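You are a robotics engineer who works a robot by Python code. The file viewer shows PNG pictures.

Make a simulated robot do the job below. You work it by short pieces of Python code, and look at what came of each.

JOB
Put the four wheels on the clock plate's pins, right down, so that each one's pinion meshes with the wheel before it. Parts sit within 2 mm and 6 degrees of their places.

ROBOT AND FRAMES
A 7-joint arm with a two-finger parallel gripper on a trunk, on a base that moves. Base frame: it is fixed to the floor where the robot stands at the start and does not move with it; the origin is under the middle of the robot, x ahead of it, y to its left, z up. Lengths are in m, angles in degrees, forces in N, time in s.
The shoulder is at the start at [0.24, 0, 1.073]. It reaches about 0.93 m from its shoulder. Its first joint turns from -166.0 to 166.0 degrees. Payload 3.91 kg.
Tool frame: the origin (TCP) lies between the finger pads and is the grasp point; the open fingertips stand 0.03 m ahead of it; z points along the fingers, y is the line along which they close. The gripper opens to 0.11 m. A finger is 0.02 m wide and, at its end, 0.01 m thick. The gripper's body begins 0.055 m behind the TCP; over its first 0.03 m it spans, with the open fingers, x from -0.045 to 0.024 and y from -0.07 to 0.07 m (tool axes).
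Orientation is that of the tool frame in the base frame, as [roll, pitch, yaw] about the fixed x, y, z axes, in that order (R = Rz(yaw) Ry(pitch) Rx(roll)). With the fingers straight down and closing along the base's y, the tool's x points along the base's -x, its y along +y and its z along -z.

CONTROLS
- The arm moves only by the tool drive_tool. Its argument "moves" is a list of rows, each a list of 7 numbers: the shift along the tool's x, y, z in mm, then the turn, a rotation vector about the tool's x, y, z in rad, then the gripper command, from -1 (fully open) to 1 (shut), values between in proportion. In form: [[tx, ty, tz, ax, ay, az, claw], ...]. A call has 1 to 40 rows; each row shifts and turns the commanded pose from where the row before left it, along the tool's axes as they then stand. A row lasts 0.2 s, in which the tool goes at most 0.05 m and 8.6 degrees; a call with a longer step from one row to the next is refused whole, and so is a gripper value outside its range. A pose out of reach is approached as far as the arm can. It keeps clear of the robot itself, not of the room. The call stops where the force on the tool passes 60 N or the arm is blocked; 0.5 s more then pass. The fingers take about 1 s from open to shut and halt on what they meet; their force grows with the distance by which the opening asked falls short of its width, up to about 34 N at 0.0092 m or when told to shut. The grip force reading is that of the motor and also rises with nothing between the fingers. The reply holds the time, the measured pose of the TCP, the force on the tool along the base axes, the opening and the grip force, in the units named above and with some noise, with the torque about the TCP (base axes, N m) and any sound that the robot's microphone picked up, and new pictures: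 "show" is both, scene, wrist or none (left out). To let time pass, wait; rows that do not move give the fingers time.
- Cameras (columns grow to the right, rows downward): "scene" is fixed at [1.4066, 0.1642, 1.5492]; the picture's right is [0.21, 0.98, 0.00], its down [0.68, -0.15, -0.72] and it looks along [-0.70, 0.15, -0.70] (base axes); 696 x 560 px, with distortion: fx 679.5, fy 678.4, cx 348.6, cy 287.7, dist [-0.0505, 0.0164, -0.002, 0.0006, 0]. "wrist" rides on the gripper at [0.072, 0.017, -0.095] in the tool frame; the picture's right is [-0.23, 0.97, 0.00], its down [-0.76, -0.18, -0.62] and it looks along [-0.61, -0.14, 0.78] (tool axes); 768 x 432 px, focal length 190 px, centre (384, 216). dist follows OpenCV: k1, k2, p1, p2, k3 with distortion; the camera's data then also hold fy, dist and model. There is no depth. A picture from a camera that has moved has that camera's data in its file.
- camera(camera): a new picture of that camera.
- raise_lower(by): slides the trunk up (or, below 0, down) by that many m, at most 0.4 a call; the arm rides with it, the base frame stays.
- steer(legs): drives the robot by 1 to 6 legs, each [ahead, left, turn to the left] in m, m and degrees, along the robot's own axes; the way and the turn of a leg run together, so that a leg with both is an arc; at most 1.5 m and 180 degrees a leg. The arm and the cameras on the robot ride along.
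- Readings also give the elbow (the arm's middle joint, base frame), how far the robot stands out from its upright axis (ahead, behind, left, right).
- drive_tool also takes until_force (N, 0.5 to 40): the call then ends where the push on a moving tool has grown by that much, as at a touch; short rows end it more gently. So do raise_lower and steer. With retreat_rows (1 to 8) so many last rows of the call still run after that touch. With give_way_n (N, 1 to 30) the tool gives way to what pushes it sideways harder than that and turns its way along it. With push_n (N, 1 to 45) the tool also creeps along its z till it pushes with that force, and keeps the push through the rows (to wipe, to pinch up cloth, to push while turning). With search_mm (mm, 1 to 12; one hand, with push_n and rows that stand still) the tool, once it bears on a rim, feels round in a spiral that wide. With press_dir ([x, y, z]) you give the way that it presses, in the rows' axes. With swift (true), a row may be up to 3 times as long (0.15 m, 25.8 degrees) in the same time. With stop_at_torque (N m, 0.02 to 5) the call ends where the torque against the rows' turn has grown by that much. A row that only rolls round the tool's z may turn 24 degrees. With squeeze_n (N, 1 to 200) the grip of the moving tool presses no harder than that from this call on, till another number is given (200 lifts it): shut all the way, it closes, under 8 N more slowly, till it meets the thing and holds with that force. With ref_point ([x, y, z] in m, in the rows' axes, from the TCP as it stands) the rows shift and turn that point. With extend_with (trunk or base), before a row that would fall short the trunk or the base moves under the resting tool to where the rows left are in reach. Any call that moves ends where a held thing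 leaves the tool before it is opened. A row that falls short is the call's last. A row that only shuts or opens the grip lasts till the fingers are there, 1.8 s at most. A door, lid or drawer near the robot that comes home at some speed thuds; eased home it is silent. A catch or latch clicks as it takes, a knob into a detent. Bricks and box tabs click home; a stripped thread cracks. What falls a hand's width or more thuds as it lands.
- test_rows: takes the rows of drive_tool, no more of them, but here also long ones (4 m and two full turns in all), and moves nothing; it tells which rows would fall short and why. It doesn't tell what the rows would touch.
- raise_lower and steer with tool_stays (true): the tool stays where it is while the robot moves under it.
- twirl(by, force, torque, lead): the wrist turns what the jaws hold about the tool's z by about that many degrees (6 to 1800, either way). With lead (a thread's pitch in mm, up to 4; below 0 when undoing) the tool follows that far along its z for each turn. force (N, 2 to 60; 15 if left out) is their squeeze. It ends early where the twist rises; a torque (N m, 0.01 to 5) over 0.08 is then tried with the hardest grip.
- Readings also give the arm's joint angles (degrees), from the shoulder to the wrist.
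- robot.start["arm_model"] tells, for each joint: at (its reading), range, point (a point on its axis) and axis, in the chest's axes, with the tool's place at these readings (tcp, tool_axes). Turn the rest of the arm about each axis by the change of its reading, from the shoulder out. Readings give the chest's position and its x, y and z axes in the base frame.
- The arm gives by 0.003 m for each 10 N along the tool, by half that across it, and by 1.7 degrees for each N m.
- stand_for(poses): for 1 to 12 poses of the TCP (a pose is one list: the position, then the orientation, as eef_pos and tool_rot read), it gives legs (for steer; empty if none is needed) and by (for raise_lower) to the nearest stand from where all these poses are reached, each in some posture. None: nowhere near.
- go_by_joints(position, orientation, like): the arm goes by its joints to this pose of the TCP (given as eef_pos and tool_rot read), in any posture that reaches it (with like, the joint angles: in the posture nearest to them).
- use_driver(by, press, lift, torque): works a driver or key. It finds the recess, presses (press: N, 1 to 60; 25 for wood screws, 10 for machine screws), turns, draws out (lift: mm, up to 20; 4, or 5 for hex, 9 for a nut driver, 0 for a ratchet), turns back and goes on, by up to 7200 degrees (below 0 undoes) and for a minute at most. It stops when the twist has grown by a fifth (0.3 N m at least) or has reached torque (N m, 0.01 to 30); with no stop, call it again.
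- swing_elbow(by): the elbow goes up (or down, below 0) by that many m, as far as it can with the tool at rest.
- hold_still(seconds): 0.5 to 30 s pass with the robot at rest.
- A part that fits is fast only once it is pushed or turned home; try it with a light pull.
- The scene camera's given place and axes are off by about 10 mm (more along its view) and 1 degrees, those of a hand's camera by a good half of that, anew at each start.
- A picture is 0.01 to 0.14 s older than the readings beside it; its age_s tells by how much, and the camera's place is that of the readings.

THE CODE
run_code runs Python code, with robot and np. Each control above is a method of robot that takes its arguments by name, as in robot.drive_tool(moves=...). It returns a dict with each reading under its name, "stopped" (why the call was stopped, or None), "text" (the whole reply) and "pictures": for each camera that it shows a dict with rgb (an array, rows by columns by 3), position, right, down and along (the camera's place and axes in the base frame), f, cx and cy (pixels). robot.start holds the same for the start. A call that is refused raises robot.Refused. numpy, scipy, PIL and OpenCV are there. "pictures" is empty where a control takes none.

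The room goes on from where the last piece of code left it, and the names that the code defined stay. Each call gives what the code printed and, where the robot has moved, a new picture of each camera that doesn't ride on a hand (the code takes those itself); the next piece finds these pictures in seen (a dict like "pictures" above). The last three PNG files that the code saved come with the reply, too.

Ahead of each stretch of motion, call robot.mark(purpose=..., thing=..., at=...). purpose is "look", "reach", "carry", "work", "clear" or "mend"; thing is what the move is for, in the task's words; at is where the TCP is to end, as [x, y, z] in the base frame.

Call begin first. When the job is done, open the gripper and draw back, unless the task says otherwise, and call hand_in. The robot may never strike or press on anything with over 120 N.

Request:
begin()

```text
The code runs in /workdir/runs/start0.
clock: 0.0
eef_pos: [0.4797, 0.0382, 1.1008]
tool_rot: [-179.9, 0.0, -179.9]
contact_force: [0.3, 0.0, -0.4]
moment: [0.02, 0.04, -0.01]
width: 0.1102
gripper_force: 0.2
joint angles: [62.5, 103.1, -47.7, 135.7, -49.0, 107.2, -95.3]
elbow: [0.4232, -0.2941, 1.179]
trunk travel left (down, up): [-0.588, 0.094]
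robot x, y, heading: [-0.0011, -0.0015, -0.0]
stands out: [0.525, 0.34, 0.34, 0.362]
chest position: [0.1402, -0.0012, 1.0729]
chest axes: [[1.0, 0.0, 0.0], [0.0, 1.0, 0.0], [0.0, 0.0, 1.0]]
at 0 s; pictures: scene
```

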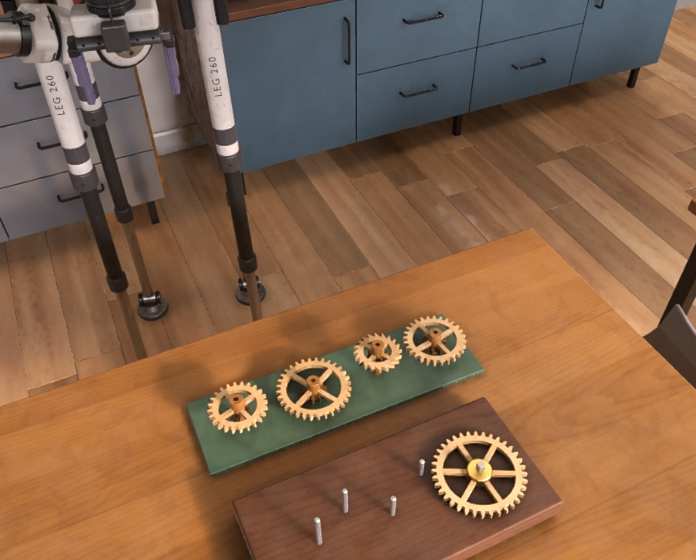

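```python
import numpy as np, cv2
from PIL import Image
s=robot.start
for k,v in s.items():
    if k not in('pictures',): print(k, v)
for k,p in s['pictures'].items():
    print(k,{a:b for a,b in p.items() if a!='rgb'})
r=robot.camera(camera='scene'); p=r['pictures']['scene']
im=Image.fromarray(p['rgb']); im.crop((170,290,590,560)).resize((1680,1080),Image.BICUBIC).save('a.png')
r=robot.camera(camera='wrist'); w=r['pictures']['wrist']
print({a:b for a,b in w.items() if a!='rgb'})
Image.fromarray(w['rgb']).resize((1536,864),Image.BICUBIC).save('b.png')
```

```text
stopped None
text clock: 0.0
eef_pos: [0.4797, 0.0382, 1.1008]
tool_rot: [-179.9, 0.0, -179.9]
contact_force: [0.3, 0.0, -0.4]
moment: [0.02, 0.04, -0.01]
width: 0.1102
gripper_force: 0.2
joint angles: [62.5, 103.1, -47.7, 135.7, -49.0, 107.2, -95.3]
elbow: [0.4232, -0.2941, 1.179]
trunk travel left (down, up): [-0.588, 0.094]
robot x, y, heading: [-0.0011, -0.0015, -0.0]
stands out: [0.525, 0.34, 0.34, 0.362]
chest position: [0.1402, -0.0012, 1.0729]
chest axes: [[1.0, 0.0, 0.0], [0.0, 1.0, 0.0], [0.0, 0.0, 1.0]]
clock 0.0
eef_pos [0.4797, 0.0382, 1.1008]
tool_rot [-179.9, 0.0, -179.9]
contact_force [0.3, 0.0, -0.4]
moment [0.02, 0.04, -0.01]
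width 0.1102
gripper_force 0.2
joint angles [62.5, 103.1, -47.7, 135.7, -49.0, 107.2, -95.3]
elbow [0.4232, -0.2941, 1.179]
trunk travel left (down, up) [-0.588, 0.094]
robot x, y, heading [-0.0011, -0.0015, -0.0]
stands out [0.525, 0.34, 0.34, 0.362]
chest position [0.1402, -0.0012, 1.0729]
chest axes [[1.0, 0.0, 0.0], [0.0, 1.0, 0.0], [0.0, 0.0, 1.0]]
arm_model {'at': [62.52, 103.11, -47.74, 135.68, -48.98, 107.18, -95.28], 'range': [[-164.0, 164.0], [-66.0, 124.0], [-147.0, 147.0], [2.0, 147.0], [-164.0, 164.0], [-115.0, 115.0], [-172.0, 172.0]], 'point': [[0.1, 0.0, 0.1], [0.1, 0.0, 0.0], [0.1485, -0.0933, 0.0245], [0.2825, -0.2942, 0.1048], [0.3185, -0.1939, 0.1609], [0.34, 0.039, 0.2332], [0.34, 0.039, 0.1632]], 'axis': [[0.0, 0.0, -1.0], [-0.8872, -0.4614, 0.0], [0.4494, -0.864, 0.2269], [-0.6741, -0.1614, 0.7208], [0.088, 0.9514, 0.2953], [-0.9957, 0.0921, 0.0], [0.0, -0.0001, -1.0]], 'slides': [False, False, False, False, False, False, False], 'tcp': [0.34, 0.039, 0.0282], 'tool_axes': [[-1.0, 0.0001, 0.0], [0.0001, 1.0, -0.0001], [0.0, -0.0001, -1.0]]}
scene {'position': array([1.4066, 0.1642, 1.5492]), 'right': array([0.212 , 0.9773, 0.    ]), 'down': array([ 0.683 , -0.1481, -0.7153]), 'along': array([-0.699 ,  0.1516, -0.6989]), 'f': 679.5, 'cx': 348.6, 'cy': 287.7, 'fy': 678.4, 'dist': array([-0.0505,  0.0164, -0.002 ,  0.0006,  0.    ]), 'model': 'radial', 'age_s': 0.026}
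wrist {'position': array([0.4085, 0.0557, 1.1957]), 'right': array([2.277e-01, 9.737e-01, 4.000e-04]), 'down': array([ 0.7614, -0.1784,  0.6233]), 'along': array([ 0.6071, -0.1416, -0.7819]), 'f': 189.8, 'cx': 384.0, 'cy': 216.0, 'age_s': 0.034}
{'position': array([0.4085, 0.0557, 1.1957]), 'right': array([2.277e-01, 9.737e-01, 4.000e-04]), 'down': array([ 0.7614, -0.1784,  0.6233]), 'along': array([ 0.6071, -0.1416, -0.7819]), 'f': 189.8, 'cx': 384.0, 'cy': 216.0, 'age_s': 0.034}
at 0 s; pictures: a.png, b.png
```

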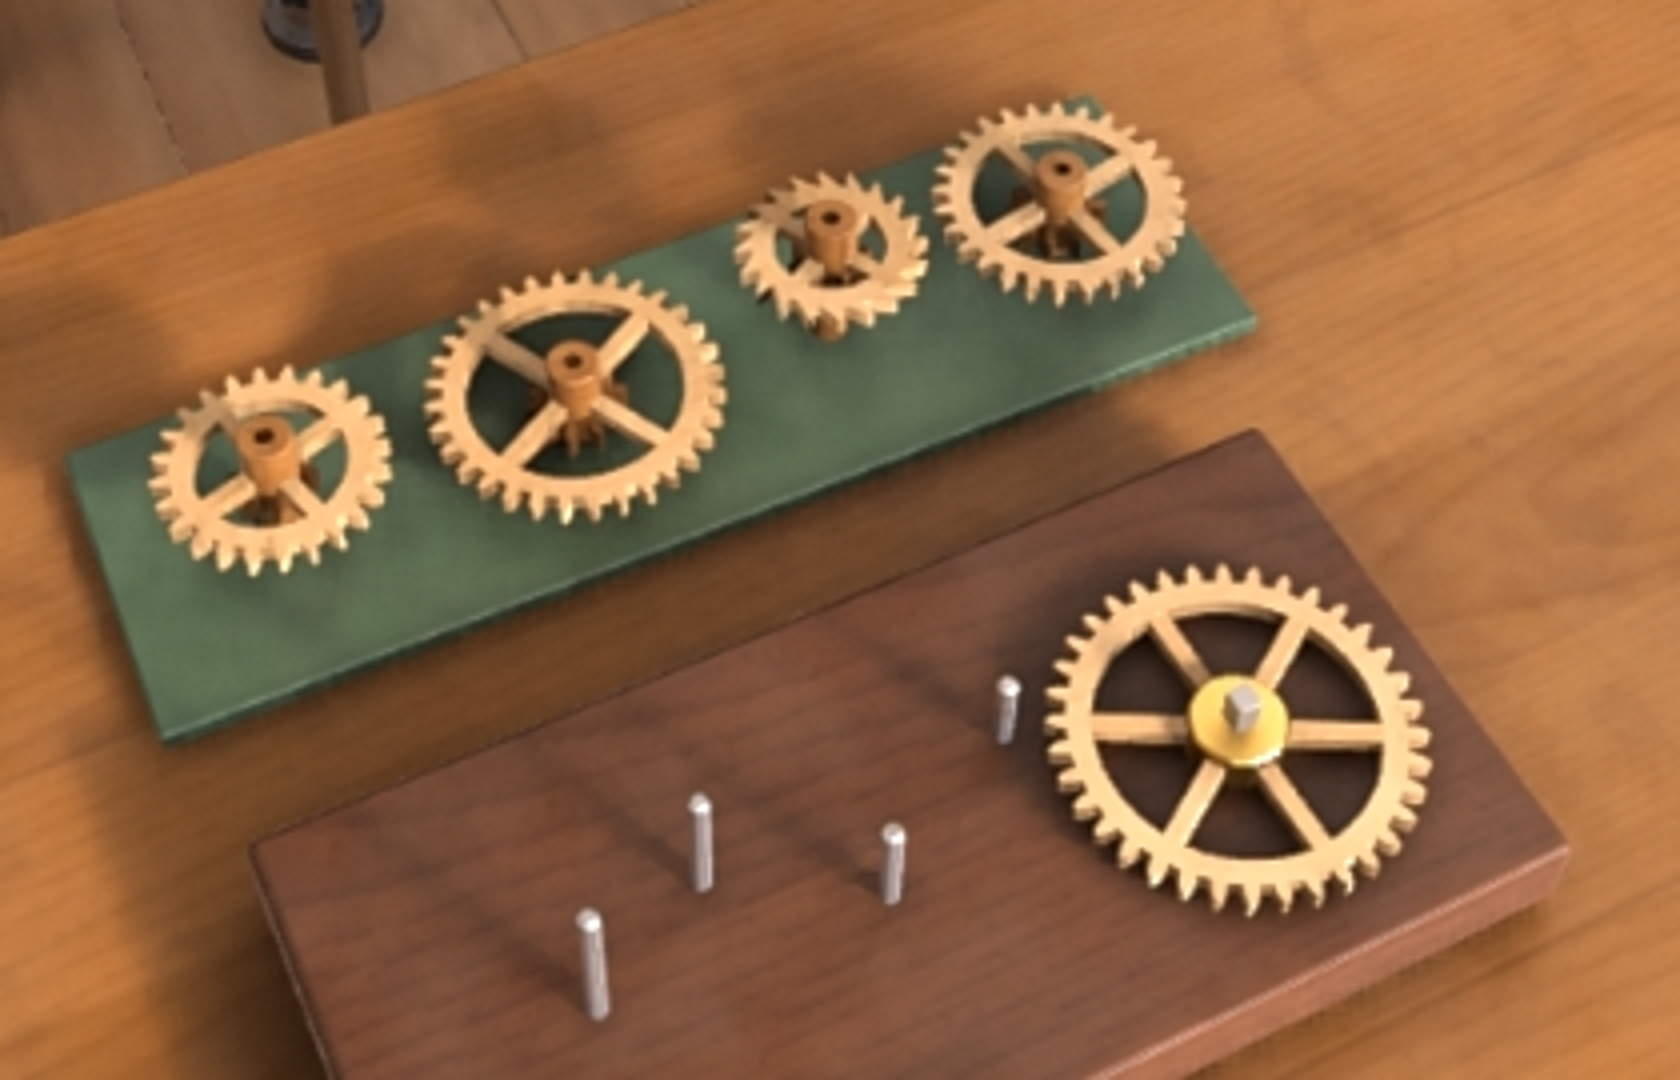

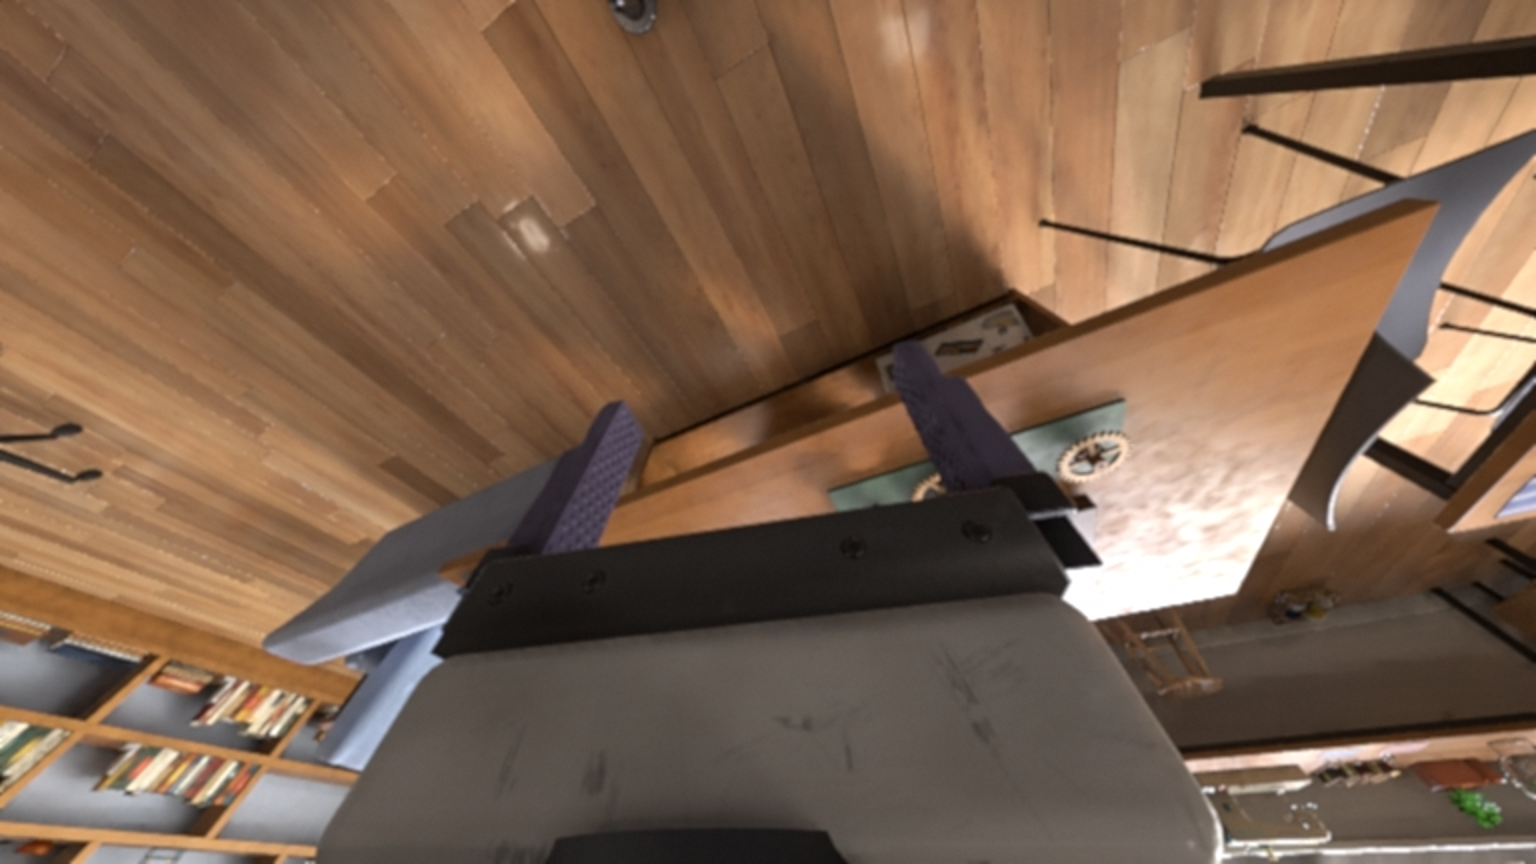

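```python
from scipy.spatial.transform import Rotation as Rot
from scipy.optimize import least_squares
def grab(cam,n=8):
    acc=0
    for i in range(n):
        p=robot.camera(camera=cam)['pictures'][cam]; acc=acc+p['rgb'].astype(np.float32)
    p=dict(p); p['avg']=acc/n; return p
def KD(p):
    K=np.array([[p['f'],0,p['cx']],[0,p.get('fy',p['f']),p['cy']],[0,0,1.]]); return K,np.array(p.get('dist',np.zeros(5)),float)
def Rc(p): return np.array([p['right'],p['down'],p['along']],float)
def ray(p,uv):
    K,D=KD(p); x=cv2.undistortPoints(np.array([[uv]],float),K,D)[0,0]
    d=Rc(p).T@np.array([x[0],x[1],1]); return np.array(p['position'],float),d/np.linalg.norm(d)
def proj(p,X):
    K,D=KD(p); X=np.atleast_2d(np.array(X,float)); c=(X-p['position'])@Rc(p).T
    return cv2.projectPoints(c,np.zeros(3),np.zeros(3),K,D)[0][:,0,:]
def onz(p,uv,z):
    o,d=ray(p,uv); return o+d*(z-o[2])/d[2]
def tri(*obs):
    A=0;b=0
    for p,uv in obs:
        o,d=ray(p,uv); M=np.eye(3)-np.outer(d,d); A=A+M; b=b+M@o
    X=np.linalg.solve(A,b)
    return X,[np.round(proj(p,X)[0]-uv,1) for p,uv in obs]
def crop(p,box,sc,name,gam=1.0,grid=0):
    a=p.get('avg',p['rgb']).astype(np.float32)
    x0,y0,x1,y1=box
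    a=cv2.resize(a[y0:y1,x0:x1],None,fx=sc,fy=sc,interpolation=cv2.INTER_CUBIC)
    a=(np.clip(a/255,0,1)**gam*255).astype(np.uint8).copy()
    if grid:
        for x in range(-(-x0//grid)*grid,x1,grid):
            X=int((x-x0+.5)*sc); cv2.line(a,(X,0),(X,10),(0,255,255),1); cv2.putText(a,str(x),(X-12,22),0,0.4,(0,255,255),1)
            for y in range(-(-y0//grid)*grid,y1,grid): cv2.circle(a,(X,int((y-y0+.5)*sc)),1,(0,255,255),-1)
        for y in range(-(-y0//grid)*grid,y1,grid):
            Y=int((y-y0+.5)*sc); cv2.line(a,(0,Y),(10,Y),(0,255,255),1); cv2.putText(a,str(y),(12,Y+4),0,0.4,(0,255,255),1)
    if name: Image.fromarray(a).save(name)
    return a
S0=grab('scene',12); W0=grab('wrist',8)
crop(S0,(180,330,370,480),8,'a.png',grid=10)
crop(S0,(340,295,500,405),9,'b.png',grid=10)
crop(W0,(400,180,600,290),8,'c.png',grid=10)
print(tri((S0,(442,314)),(W0,(562,199.5))))
print(tri((S0,(187,404)),(W0,(414,245))))
print(tri((S0,(529,229)),(W0,(719,101))))
```

```text
(array([0.76059078, 0.43673198, 0.80896591]), [array([-6.4,  5.8]), array([ 7.2, -0.3])])
(array([0.8364927 , 0.05711836, 0.80738144]), [array([-7.5,  1.2]), array([ 3.3, -0.8])])
(array([0.59561376, 0.64992335, 0.80092921]), [array([-4.1,  5.9]), array([13.6, -2.7])])
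at 0 s; pictures: a.png, b.png, c.png
```

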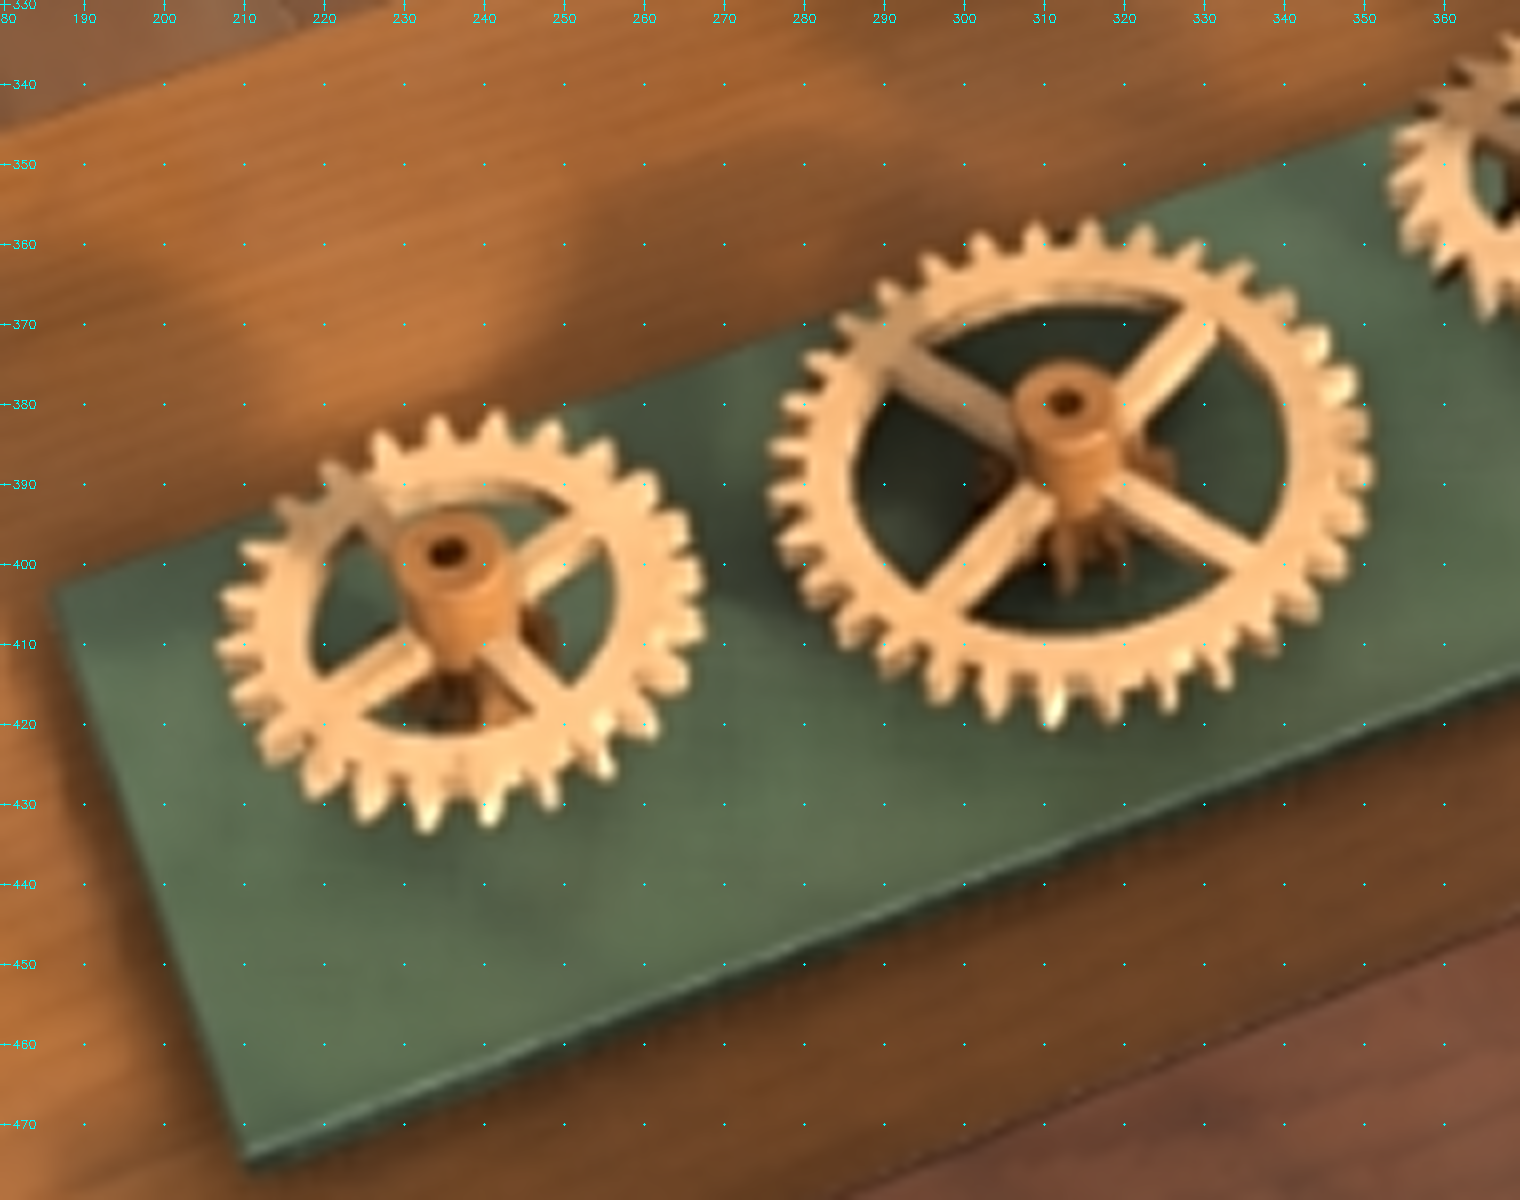

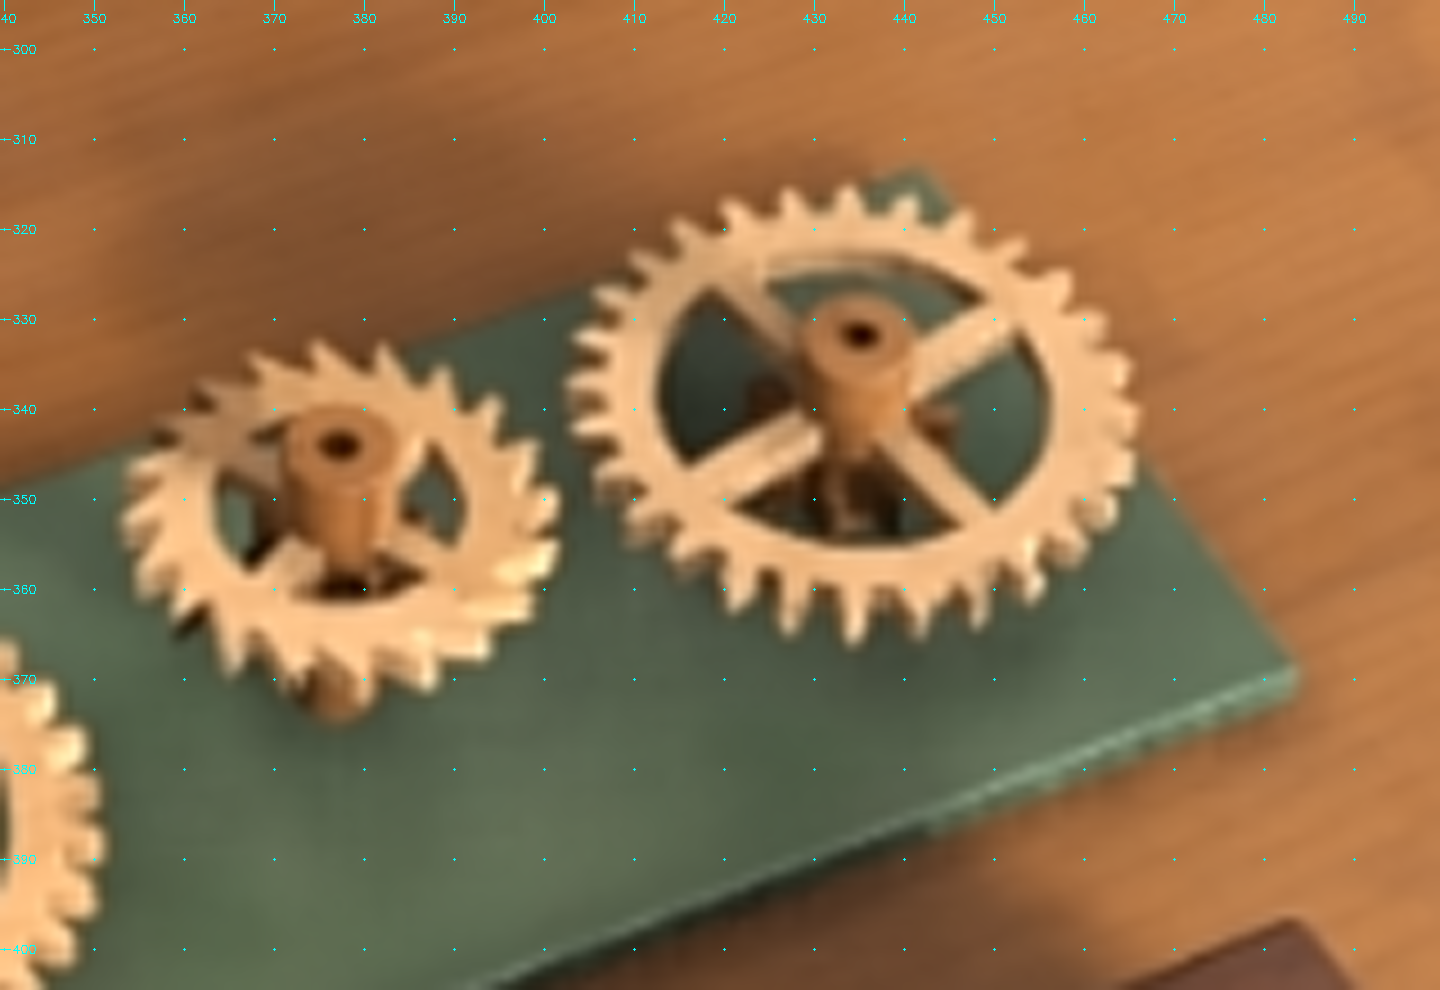

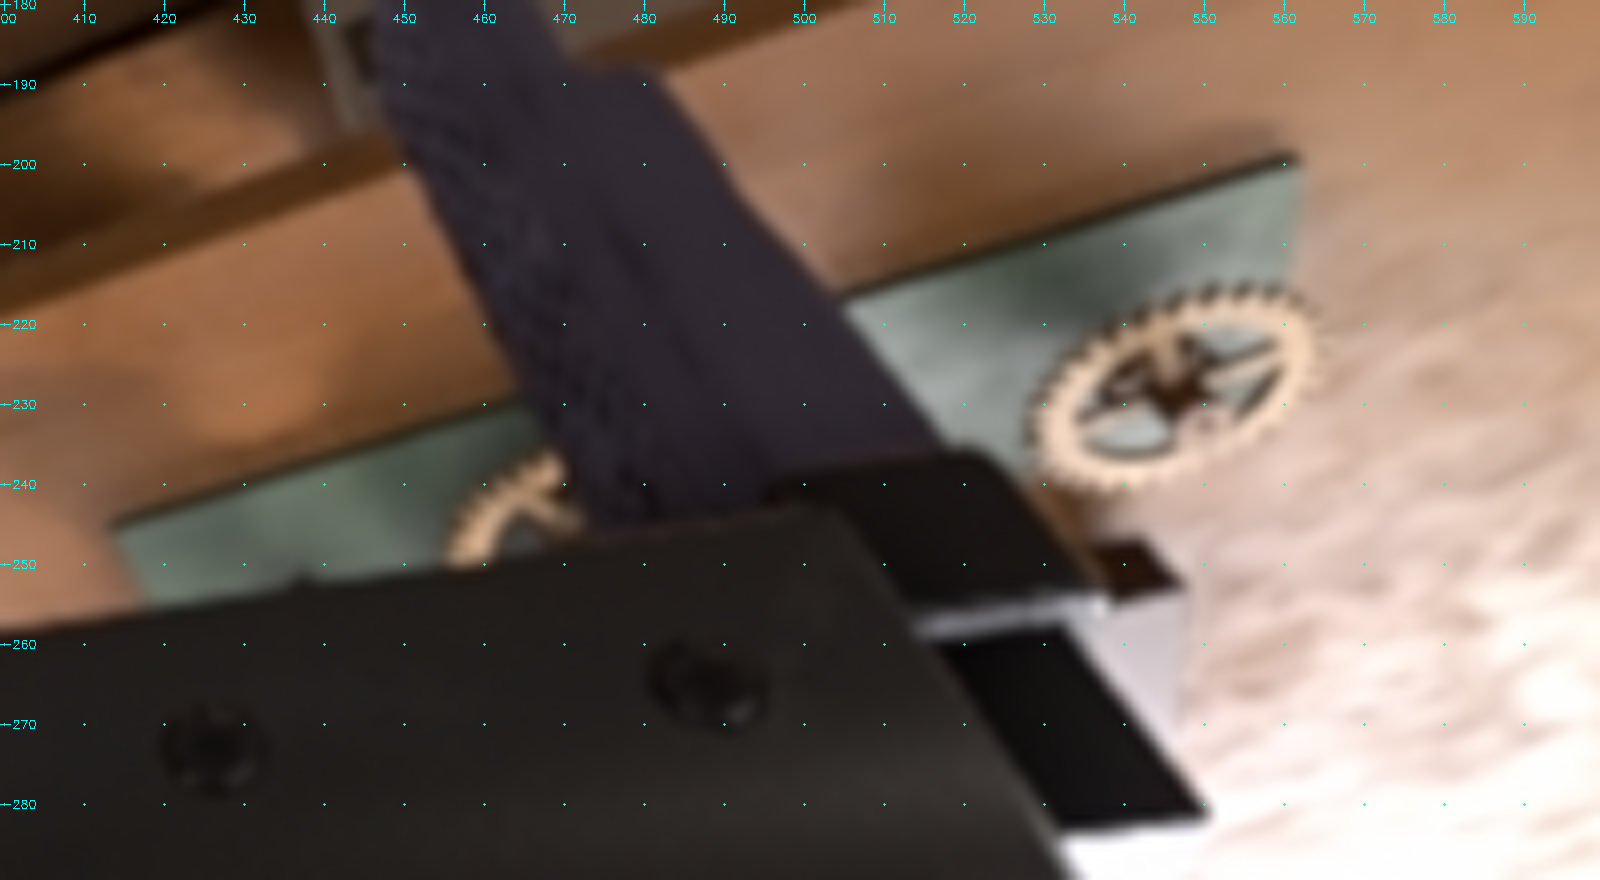

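```python
crop(S0,(300,440,440,560),10,'a.png',grid=10)
crop(S0,(410,390,570,530),9,'b.png',grid=10)
crop(S0,(0,0,260,140),6,'c.png',grid=10)
for n,uv in dict(m1=(186,403.5),m2=(210,473.5),m3=(483.5,369),m4=(442,313.5)).items(): print(n,onz(S0,uv,0.805))
for n,uv in dict(p1=(233,502),p2=(483.5,397),p3=(562,502)).items(): print(n,onz(S0,uv,0.825))
```

```text
m1 [0.83363449 0.06549746 0.805     ]
m2 [0.94664768 0.08937444 0.805     ]
m3 [0.86180263 0.47549664 0.805     ]
m4 [0.74680216 0.45157986 0.805     ]
p1 [1.00205334 0.11478515 0.825     ]
p2 [0.92102604 0.45073549 0.825     ]
p3 [1.08380601 0.48768505 0.825     ]
at 0 s; pictures: a.png, b.png, c.png
```

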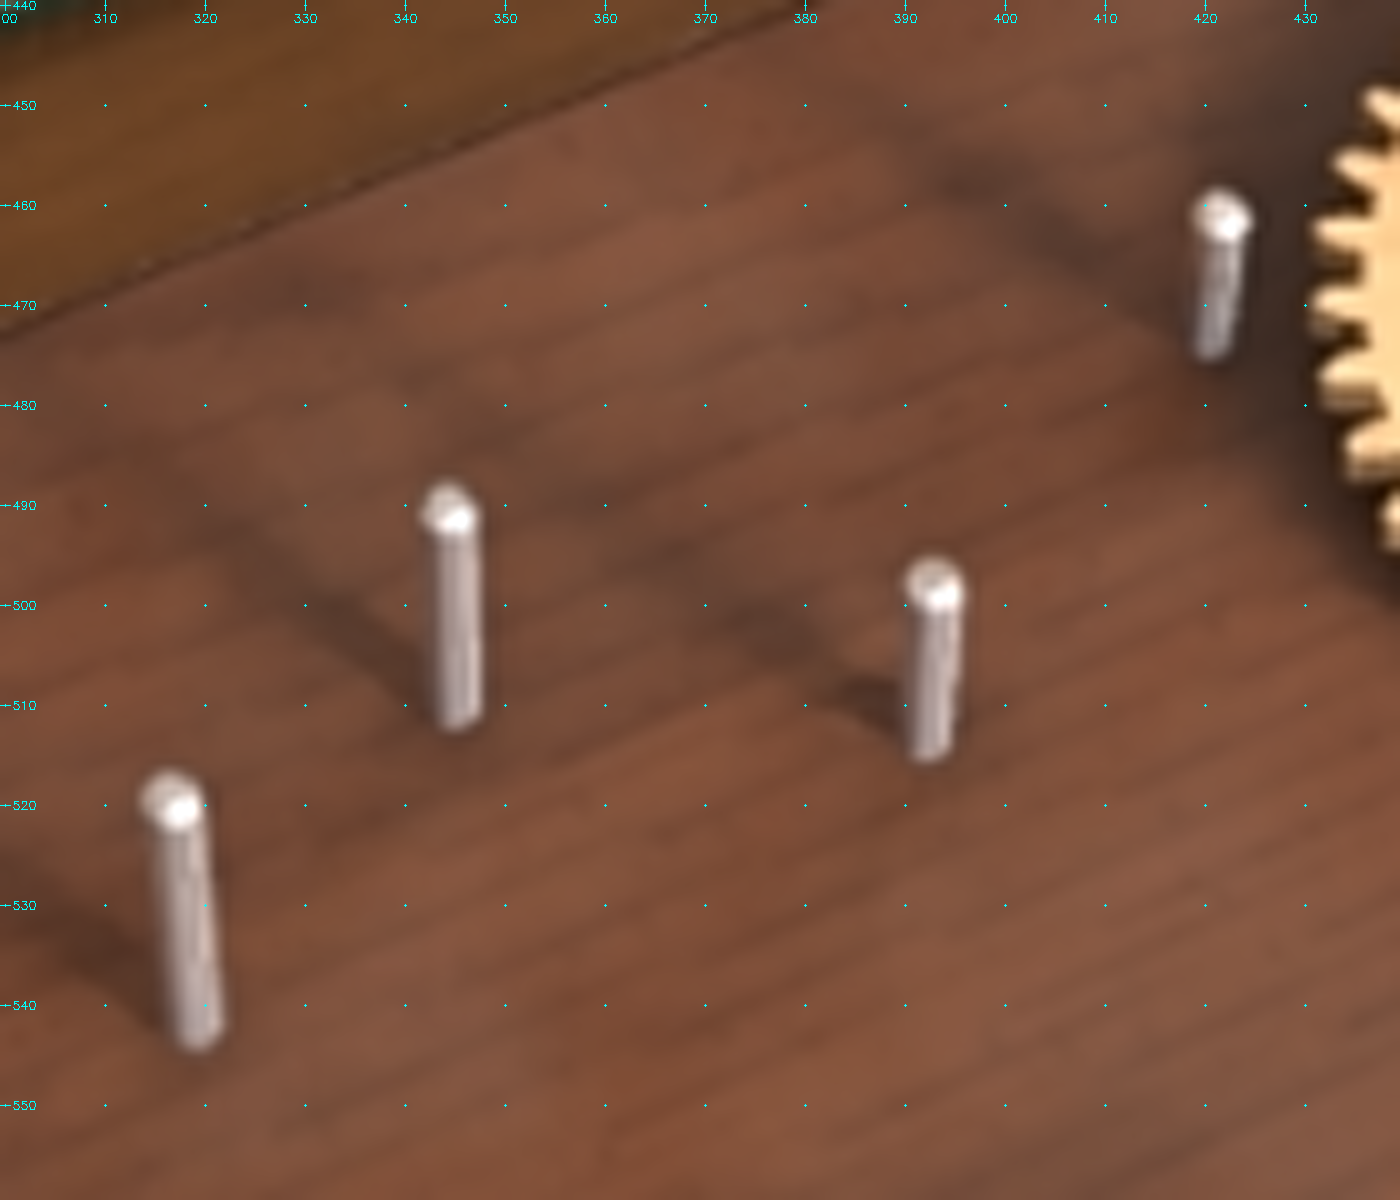

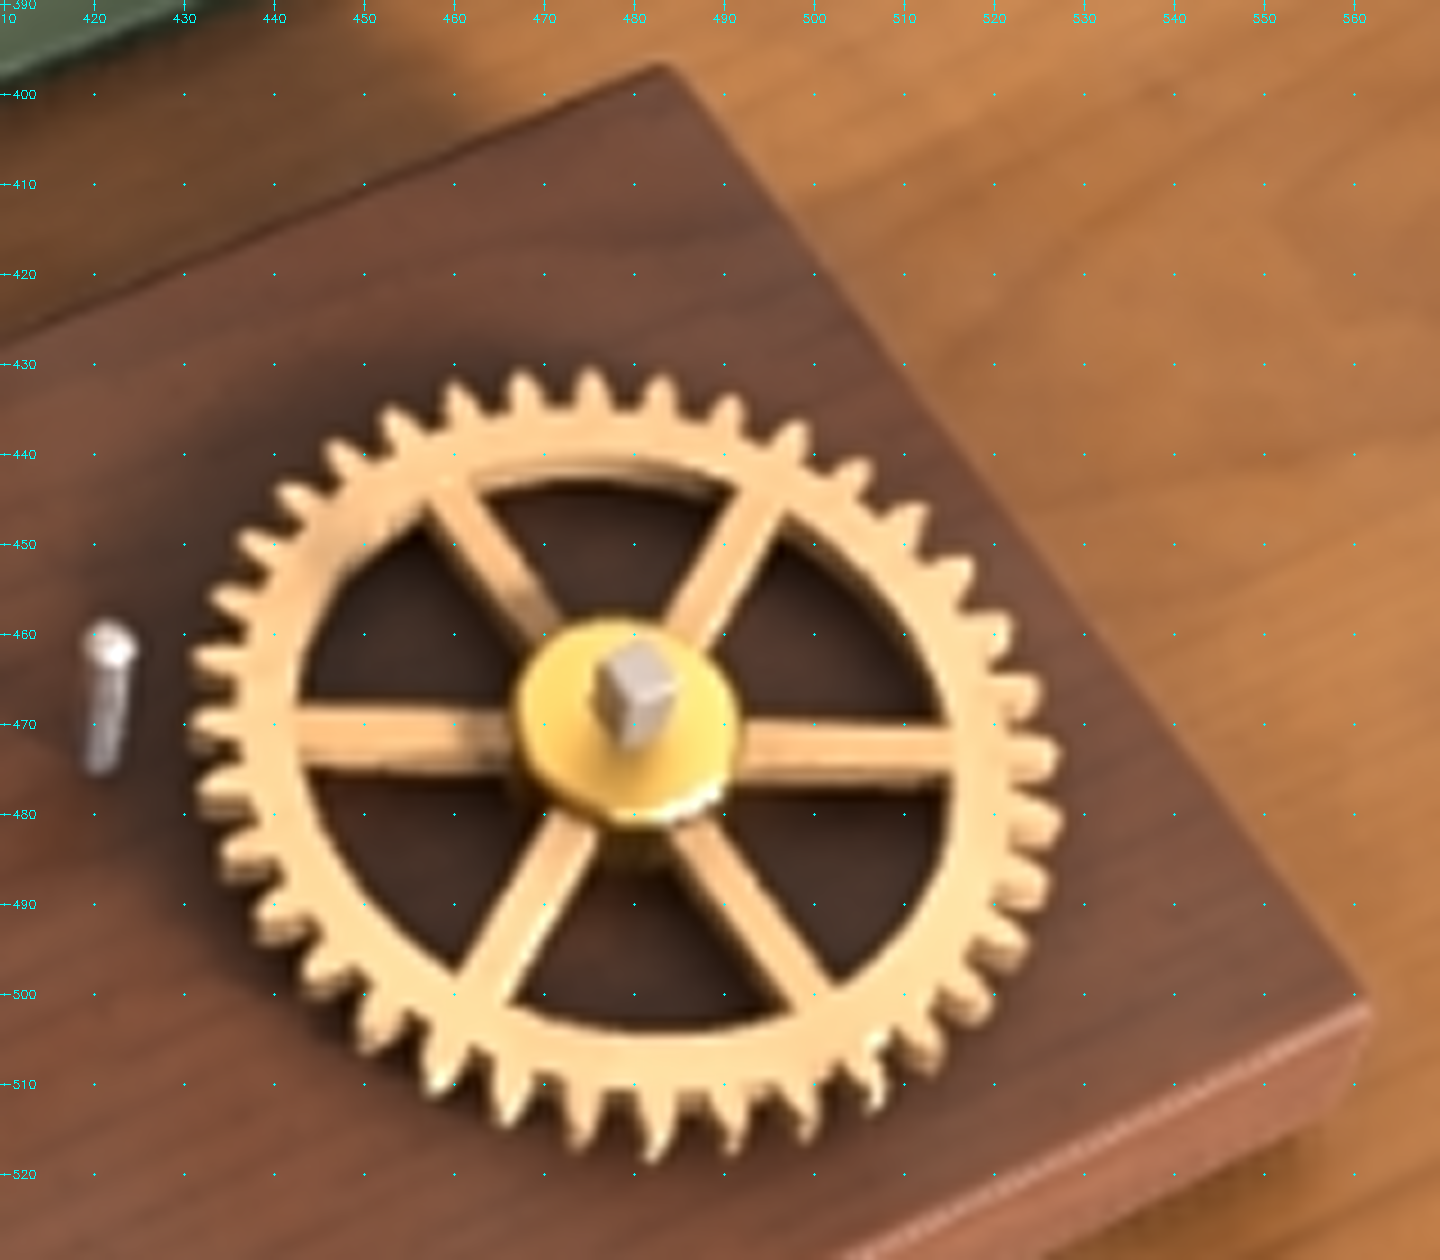

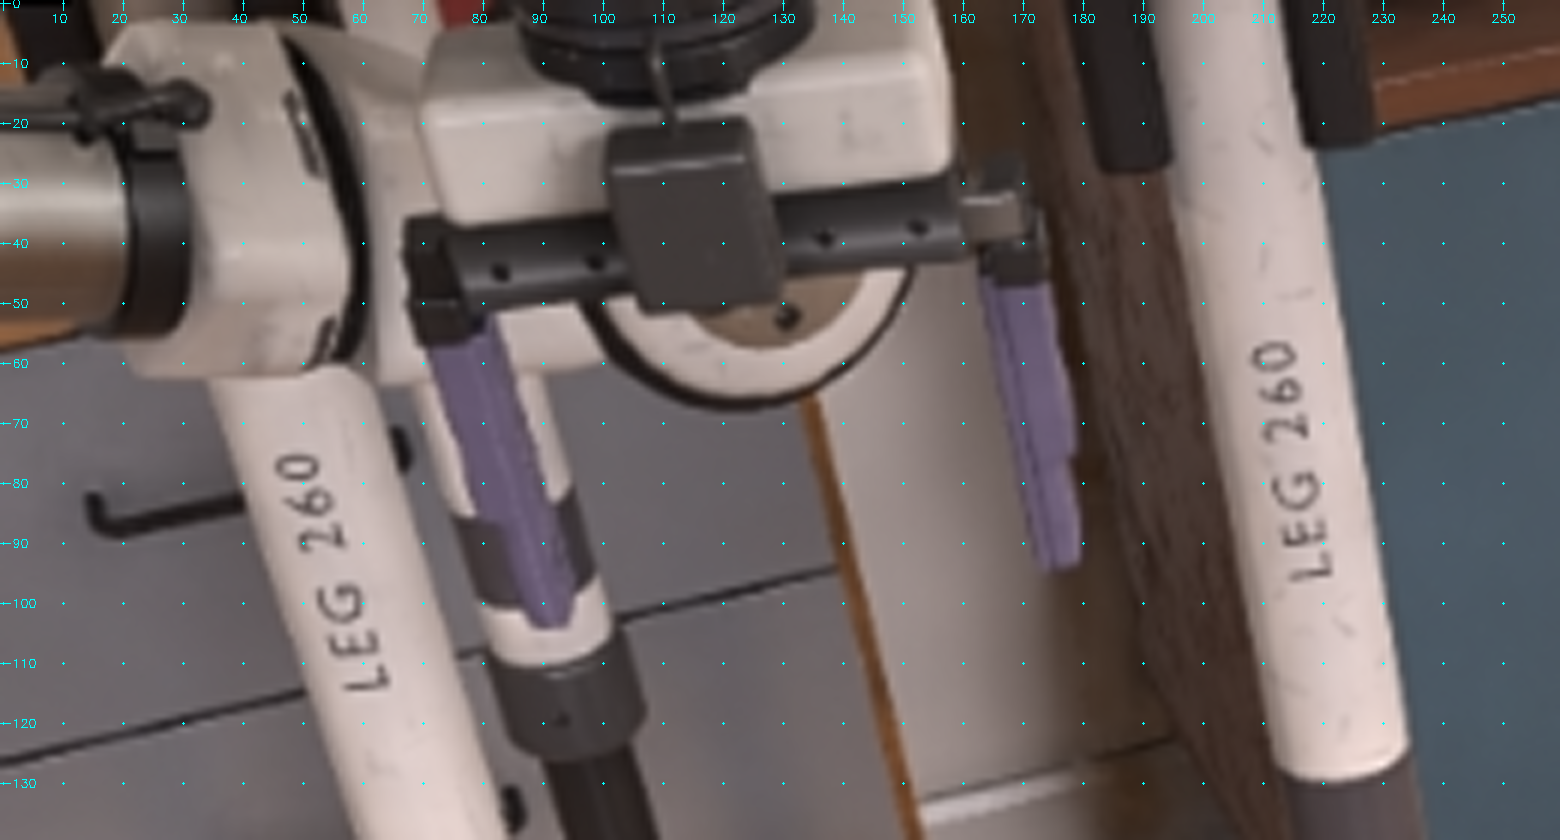

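```python
zp=0.825
pb=[(420.6,473.7),(392.4,513.7),(345.4,510.4),(319.4,542.2)]
pt=[(421.7,461.0),(393.0,497.8),(344.5,490.5),(316.8,519.5)]
PB=[onz(S0,u,zp) for u in pb]
def height(p,X,uv):
    f=lambda h: proj(p,X+[0,0,h[0]])[0]-uv
    r=least_squares(f,[0.02]); return r.x[0],r.fun
for X,u in zip(PB,pt): print(X.round(4),height(S0,X,u))
G=onz(S0,(479,471.5),zp+0.01); print(G)
print([np.linalg.norm((a-b)[:2]).round(4) for a,b in zip([G]+PB[:-1],PB)])
def rect(p,c,z,half=0.07,res=0.0002):
    n=int(2*half/res); g=(np.arange(n)-n/2+.5)*res
    X=c[0]-g[:,None]+0*g[None,:]; Y=c[1]-g[None,:]+0*g[:,None]   # up=+x, left=+y
    uv=proj(p,np.stack([X.ravel(),Y.ravel(),np.full(n*n,z)],1)).reshape(n,n,2).astype(np.float32)
    return np.clip(cv2.remap(p.get('avg',p['rgb']).astype(np.float32),uv[...,0],uv[...,1],cv2.INTER_CUBIC),0,255).astype(np.uint8)
def ring(p,c,z,r,n=720):
    a=np.arange(n)*2*np.pi/n
    uv=proj(p,np.stack([c[0]+r*np.cos(a),c[1]+r*np.sin(a),np.full(n,z)],1)).astype(np.float32)
    return cv2.remap(p.get('avg',p['rgb']).astype(np.float32),uv[None,:,0],uv[None,:,1],cv2.INTER_CUBIC)[0]
wc={'A':((313.3,387.6),0.825),'B':((434.3,338.7),0.833),'C':((237.2,405.8),0.841),'D':((377.3,350.5),0.849),'G':((479,471.5),0.835)}
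ims=[]
for k,(uv,z) in wc.items():
    c=onz(S0,uv,z); ims.append(rect(S0,c,z,0.065,0.00025))
    best=[]
    for r in np.arange(0.025,0.065,0.001):
        F=np.abs(np.fft.rfft(ring(S0,c,z,r)[:,0]))/360; n=12+F[12:50].argmax(); best.append((F[n].round(),n,r.round(3)))
    print(k,c.round(4),sorted(best)[::-1][:3])
Image.fromarray(np.vstack([np.hstack(ims[:3]),np.hstack(ims[3:]+[ims[0]*0])])).save('a.png')
tips=[np.array(robot.start['eef_pos'])+[0,s*0.06,-0.03] for s in(-1,1)]
print(proj(S0,tips))
poses=[[*X[:2],0.89,180,0,180] for X in PB]+[[*onz(S0,uv,z)[:2],0.87,180,0,180] for k,(uv,z) in wc.items() if k!='G']
print(robot.stand_for(poses=[[float(a) for a in q] for q in poses])['text'])
for uv in [(0,406),(529,229),(696,390)]: print(onz(S0,uv,0.80))
for uv in [(152,305),(250,290)]: print(onz(S0,uv,0.01))
```

```text
[1.0122 0.3378 0.825 ] (np.float64(0.028482139135280166), array([0.74378415, 0.10897361]))
[1.0549 0.2916 0.825 ] (np.float64(0.036932637921600335), array([0.93853886, 0.0914198 ]))
[1.0395 0.24   0.825 ] (np.float64(0.04589745724976614), array([ 0.74145915, -0.00561851]))
[1.0709 0.2038 0.825 ] (np.float64(0.054125787221312505), array([ 0.98429737, -0.06940724]))
[1.02980416 0.40372914 0.835     ]
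[np.float64(0.0683), np.float64(0.0629), np.float64(0.0539), np.float64(0.0479)]
A [0.8582 0.2352 0.825 ] [(np.float32(54.0), np.int64(32), np.float64(0.049)), (np.float32(52.0), np.int64(32), np.float64(0.048)), (np.float32(45.0), np.int64(32), np.float64(0.05))]
B [0.816  0.4152 0.833 ] [(np.float32(51.0), np.int64(28), np.float64(0.042)), (np.float32(49.0), np.int64(28), np.float64(0.043)), (np.float32(49.0), np.int64(28), np.float64(0.041))]
C [0.8785 0.134  0.841 ] [(np.float32(62.0), np.int64(24), np.float64(0.037)), (np.float32(57.0), np.int64(24), np.float64(0.036)), (np.float32(54.0), np.int64(24), np.float64(0.038))]
D [0.8331 0.3282 0.849 ] [(np.float32(39.0), np.int64(20), np.float64(0.03)), (np.float32(38.0), np.int64(20), np.float64(0.029)), (np.float32(36.0), np.int64(20), np.float64(0.031))]
G [1.0298 0.4037 0.835 ] [(np.float32(91.0), np.int64(36), np.float64(0.054)), (np.float32(90.0), np.int64(36), np.float64(0.055)), (np.float32(86.0), np.int64(36), np.float64(0.053))]
[[ 82.04165091 102.06248181]
 [167.45830156  92.64911235]]
legs: [[0.3, 0.075, 0.0]]
by: 0.0
[ 0.78245518 -0.18408033  0.8       ]
[0.58117165 0.66374417 0.8       ]
[0.95781245 0.75262103 0.8       ]
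[-0.18768146 -0.12836165  0.01      ]
[-0.18987455  0.18414601  0.01      ]
at 0 s; pictures: scene, a.png
```

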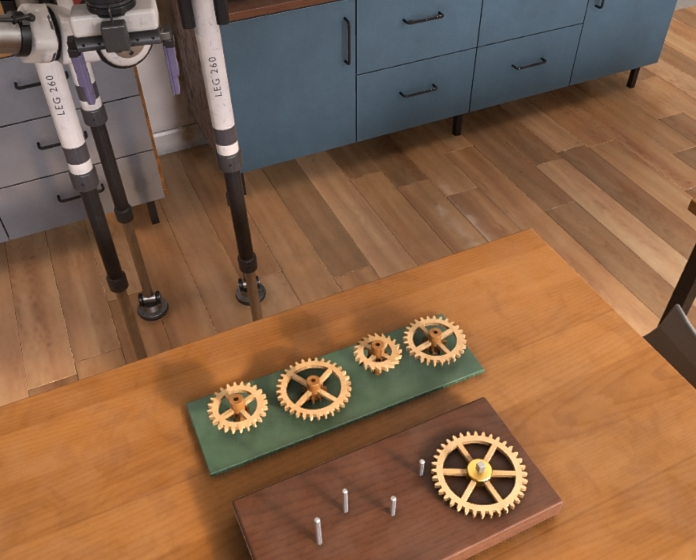

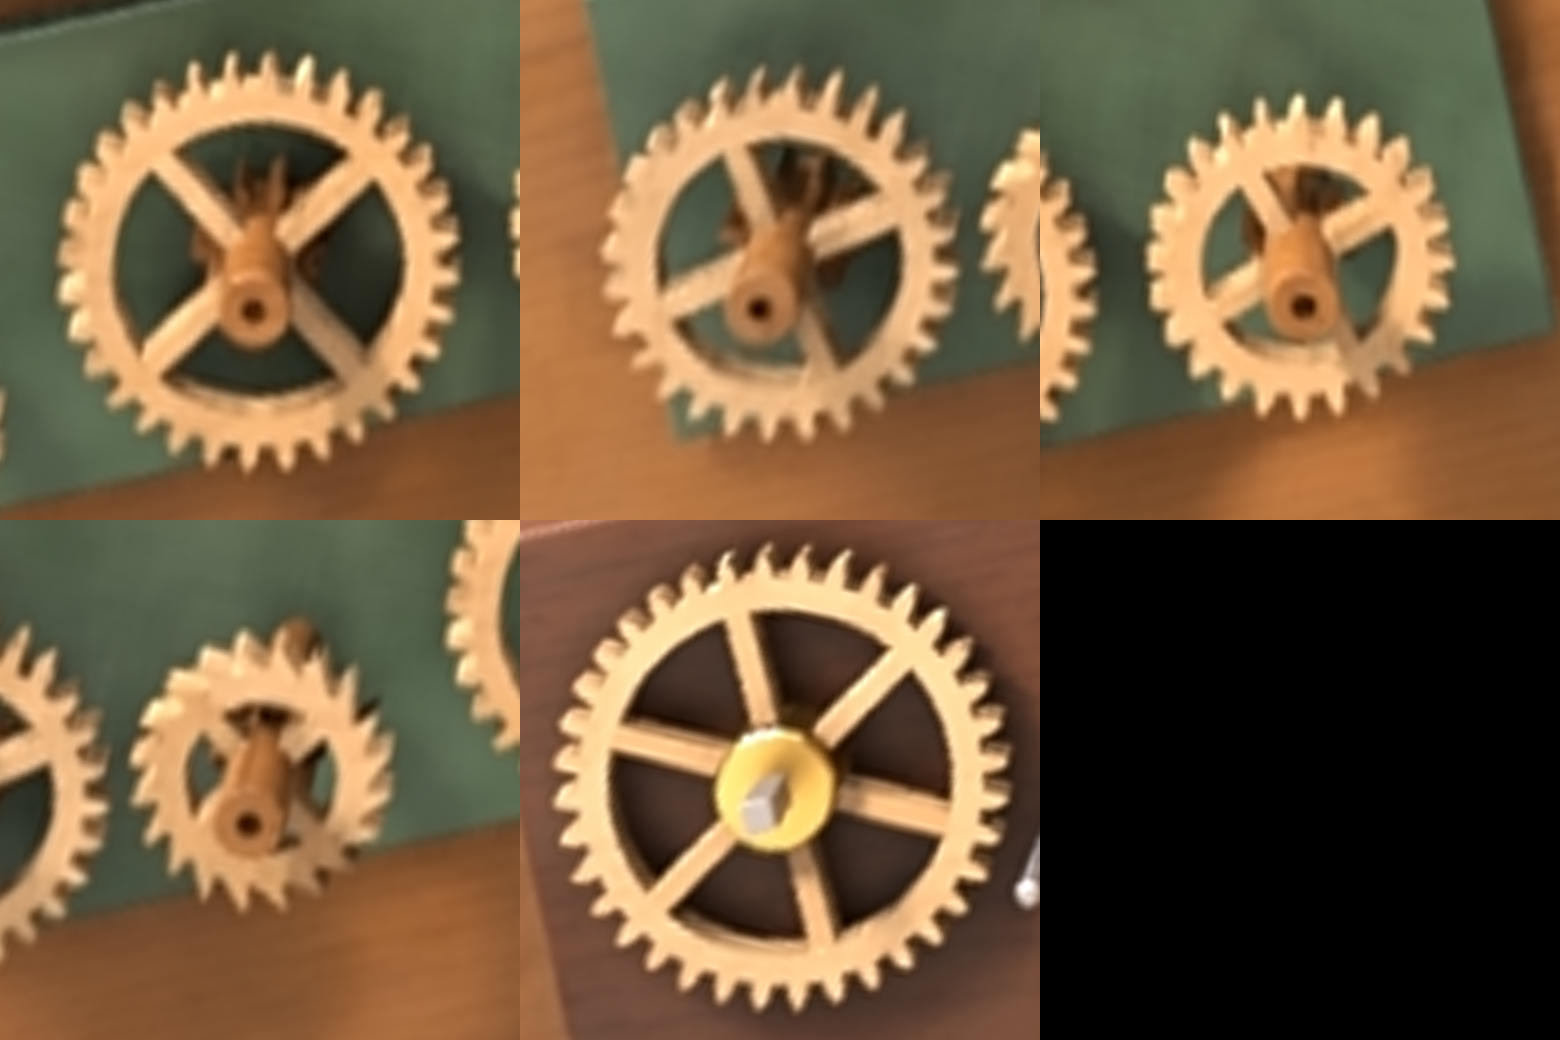

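```python
def Rt(rpy): return Rot.from_euler('xyz',rpy,degrees=True)
def down(yaw): return Rt([180,0,180+yaw])
r=robot.camera(camera='wrist'); print(r.keys()); print(r['text'])
P=[];A=[]
for i in range(10):
    w=robot.camera(camera='wrist')['pictures']['wrist']; P.append(w['position']); A.append(w['along'])
print(np.mean(P,0),np.std(P,0),np.std(A,0))
def rows_to(p0,R0,pts):
    rows=[]
    for p,R,g in pts:
        d=R0.inv().apply(np.array(p)-p0)*1000; a=(R0.inv()*R).as_rotvec()
        rows.append([*map(float,d),*map(float,a),float(g)]); p0=np.array(p);R0=R
    return rows
Wc={k:onz(S0,uv,z) for k,(uv,z) in wc.items()}
for b in [(0.2,0.15),(0.25,0.17),(0.3,0.075)]:
    pts=[]
    for k,X in zip('ABCD',PB):
        for q,z in[(Wc[k],0.95),(Wc[k],0.86),(Wc[k],0.96),(X,0.96),(X,0.88),(X,0.96)]:
            pts.append(([q[0]-b[0],q[1]-b[1],z],down(13),0))
    print(b,robot.test_rows(moves=rows_to(np.array(robot.start['eef_pos']),Rt(robot.start['tool_rot']),pts))['text'])
for uv in [(135,320),(280,232),(330,220),(507,145),(522,111),(600,45)]:
    print(uv,[onz(W0,uv,z).round(2) for z in(0,0.45,0.8)])
```

```text
dict_keys(['stopped', 'text', 'taken', 'pictures'])
taken
[0.4085 0.0557 1.1957] [0.00000000e+00 1.38777878e-17 2.22044605e-16] [0.00000000e+00 2.77555756e-17 1.11022302e-16]
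(0.2, 0.15) every row is in reach
(0.25, 0.17) every row is in reach
(0.3, 0.075) every row is in reach
(135, 320) [array([ 2.38, -4.06,  0.  ]), array([ 1.64, -2.51,  0.45]), array([ 1.06, -1.31,  0.8 ])]
(280, 232) [array([ 1.3 , -1.08,  0.  ]), array([ 0.97, -0.65,  0.45]), array([ 0.7 , -0.32,  0.8 ])]
(330, 220) [array([ 1.28, -0.6 ,  0.  ]), array([ 0.95, -0.35,  0.45]), array([ 0.7 , -0.16,  0.8 ])]
(507, 145) [array([0.96, 0.71, 0.  ]), array([0.75, 0.46, 0.45]), array([0.59, 0.27, 0.8 ])]
(522, 111) [array([0.78, 0.76, 0.  ]), array([0.64, 0.5 , 0.45]), array([0.53, 0.29, 0.8 ])]
(600, 45) [array([0.57, 1.06, 0.  ]), array([0.51, 0.68, 0.45]), array([0.46, 0.39, 0.8 ])]
at 0 s; pictures: scene
```

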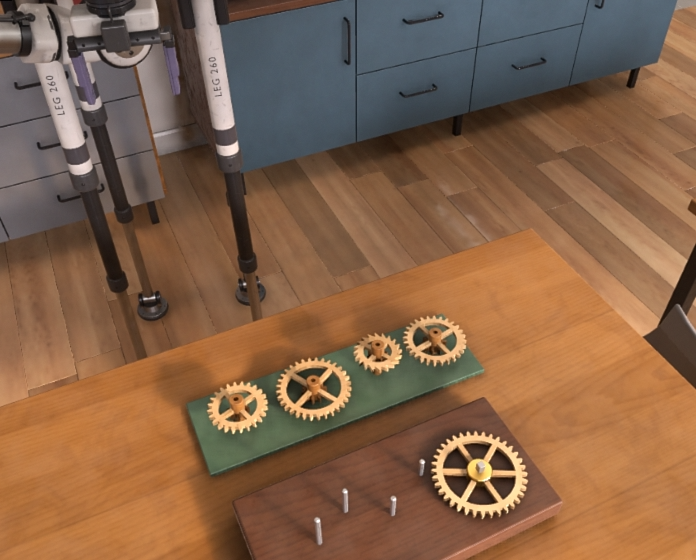

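```python
LOG=[]
def snap(name,r,n=6):
    d=dict(name=name,r={k:v for k,v in r.items() if k!='pictures'},S=grab('scene',n),W=grab('wrist',n)); LOG.append(d); return d
LOG.append(dict(name='start',r={k:v for k,v in robot.start.items() if k!='pictures'},S=S0,W=W0))
robot.mark(purpose='reach',thing='largest wheel',at=[0.72,0.19,1.10])
r=robot.steer(legs=[[0.24,0.15,0]]); print(r['text'])
d=snap('stand',r); W1=d['W'];S1=d['S']
print({a:b for a,b in W1.items() if a not in('rgb','avg')})
crop(W1,(0,0,768,432),2,'a.png');
```

```text
clock: 2.3
eef_pos: [0.7218, 0.1942, 1.1011]
tool_rot: [-179.9, 0.0, -179.8]
contact_force: [0.0, 0.1, -1.5]
moment: [0.01, 0.01, -0.02]
width: 0.1102
gripper_force: 0.0
joint angles: [62.5, 103.1, -47.7, 135.7, -49.0, 107.2, -95.3]
elbow: [0.6645, -0.1406, 1.1779]
trunk travel left (down, up): [-0.588, 0.094]
robot x, y, heading: [0.2407, 0.1529, 0.2]
stands out: [0.525, 0.34, 0.34, 0.362]
chest position: [0.382, 0.1539, 1.0736]
chest axes: [[1.0, 0.0023, -0.0001], [-0.0023, 1.0, -0.0002], [0.0001, 0.0002, 1.0]]
{'position': array([0.6498, 0.2103, 1.1964]), 'right': array([2.258e-01, 9.741e-01, 3.000e-04]), 'down': array([ 0.7619, -0.1768,  0.6231]), 'along': array([ 0.607 , -0.1405, -0.7822]), 'f': 189.8, 'cx': 384.0, 'cy': 216.0, 'age_s': 0.041}
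at 2 s; pictures: scene, a.png
```

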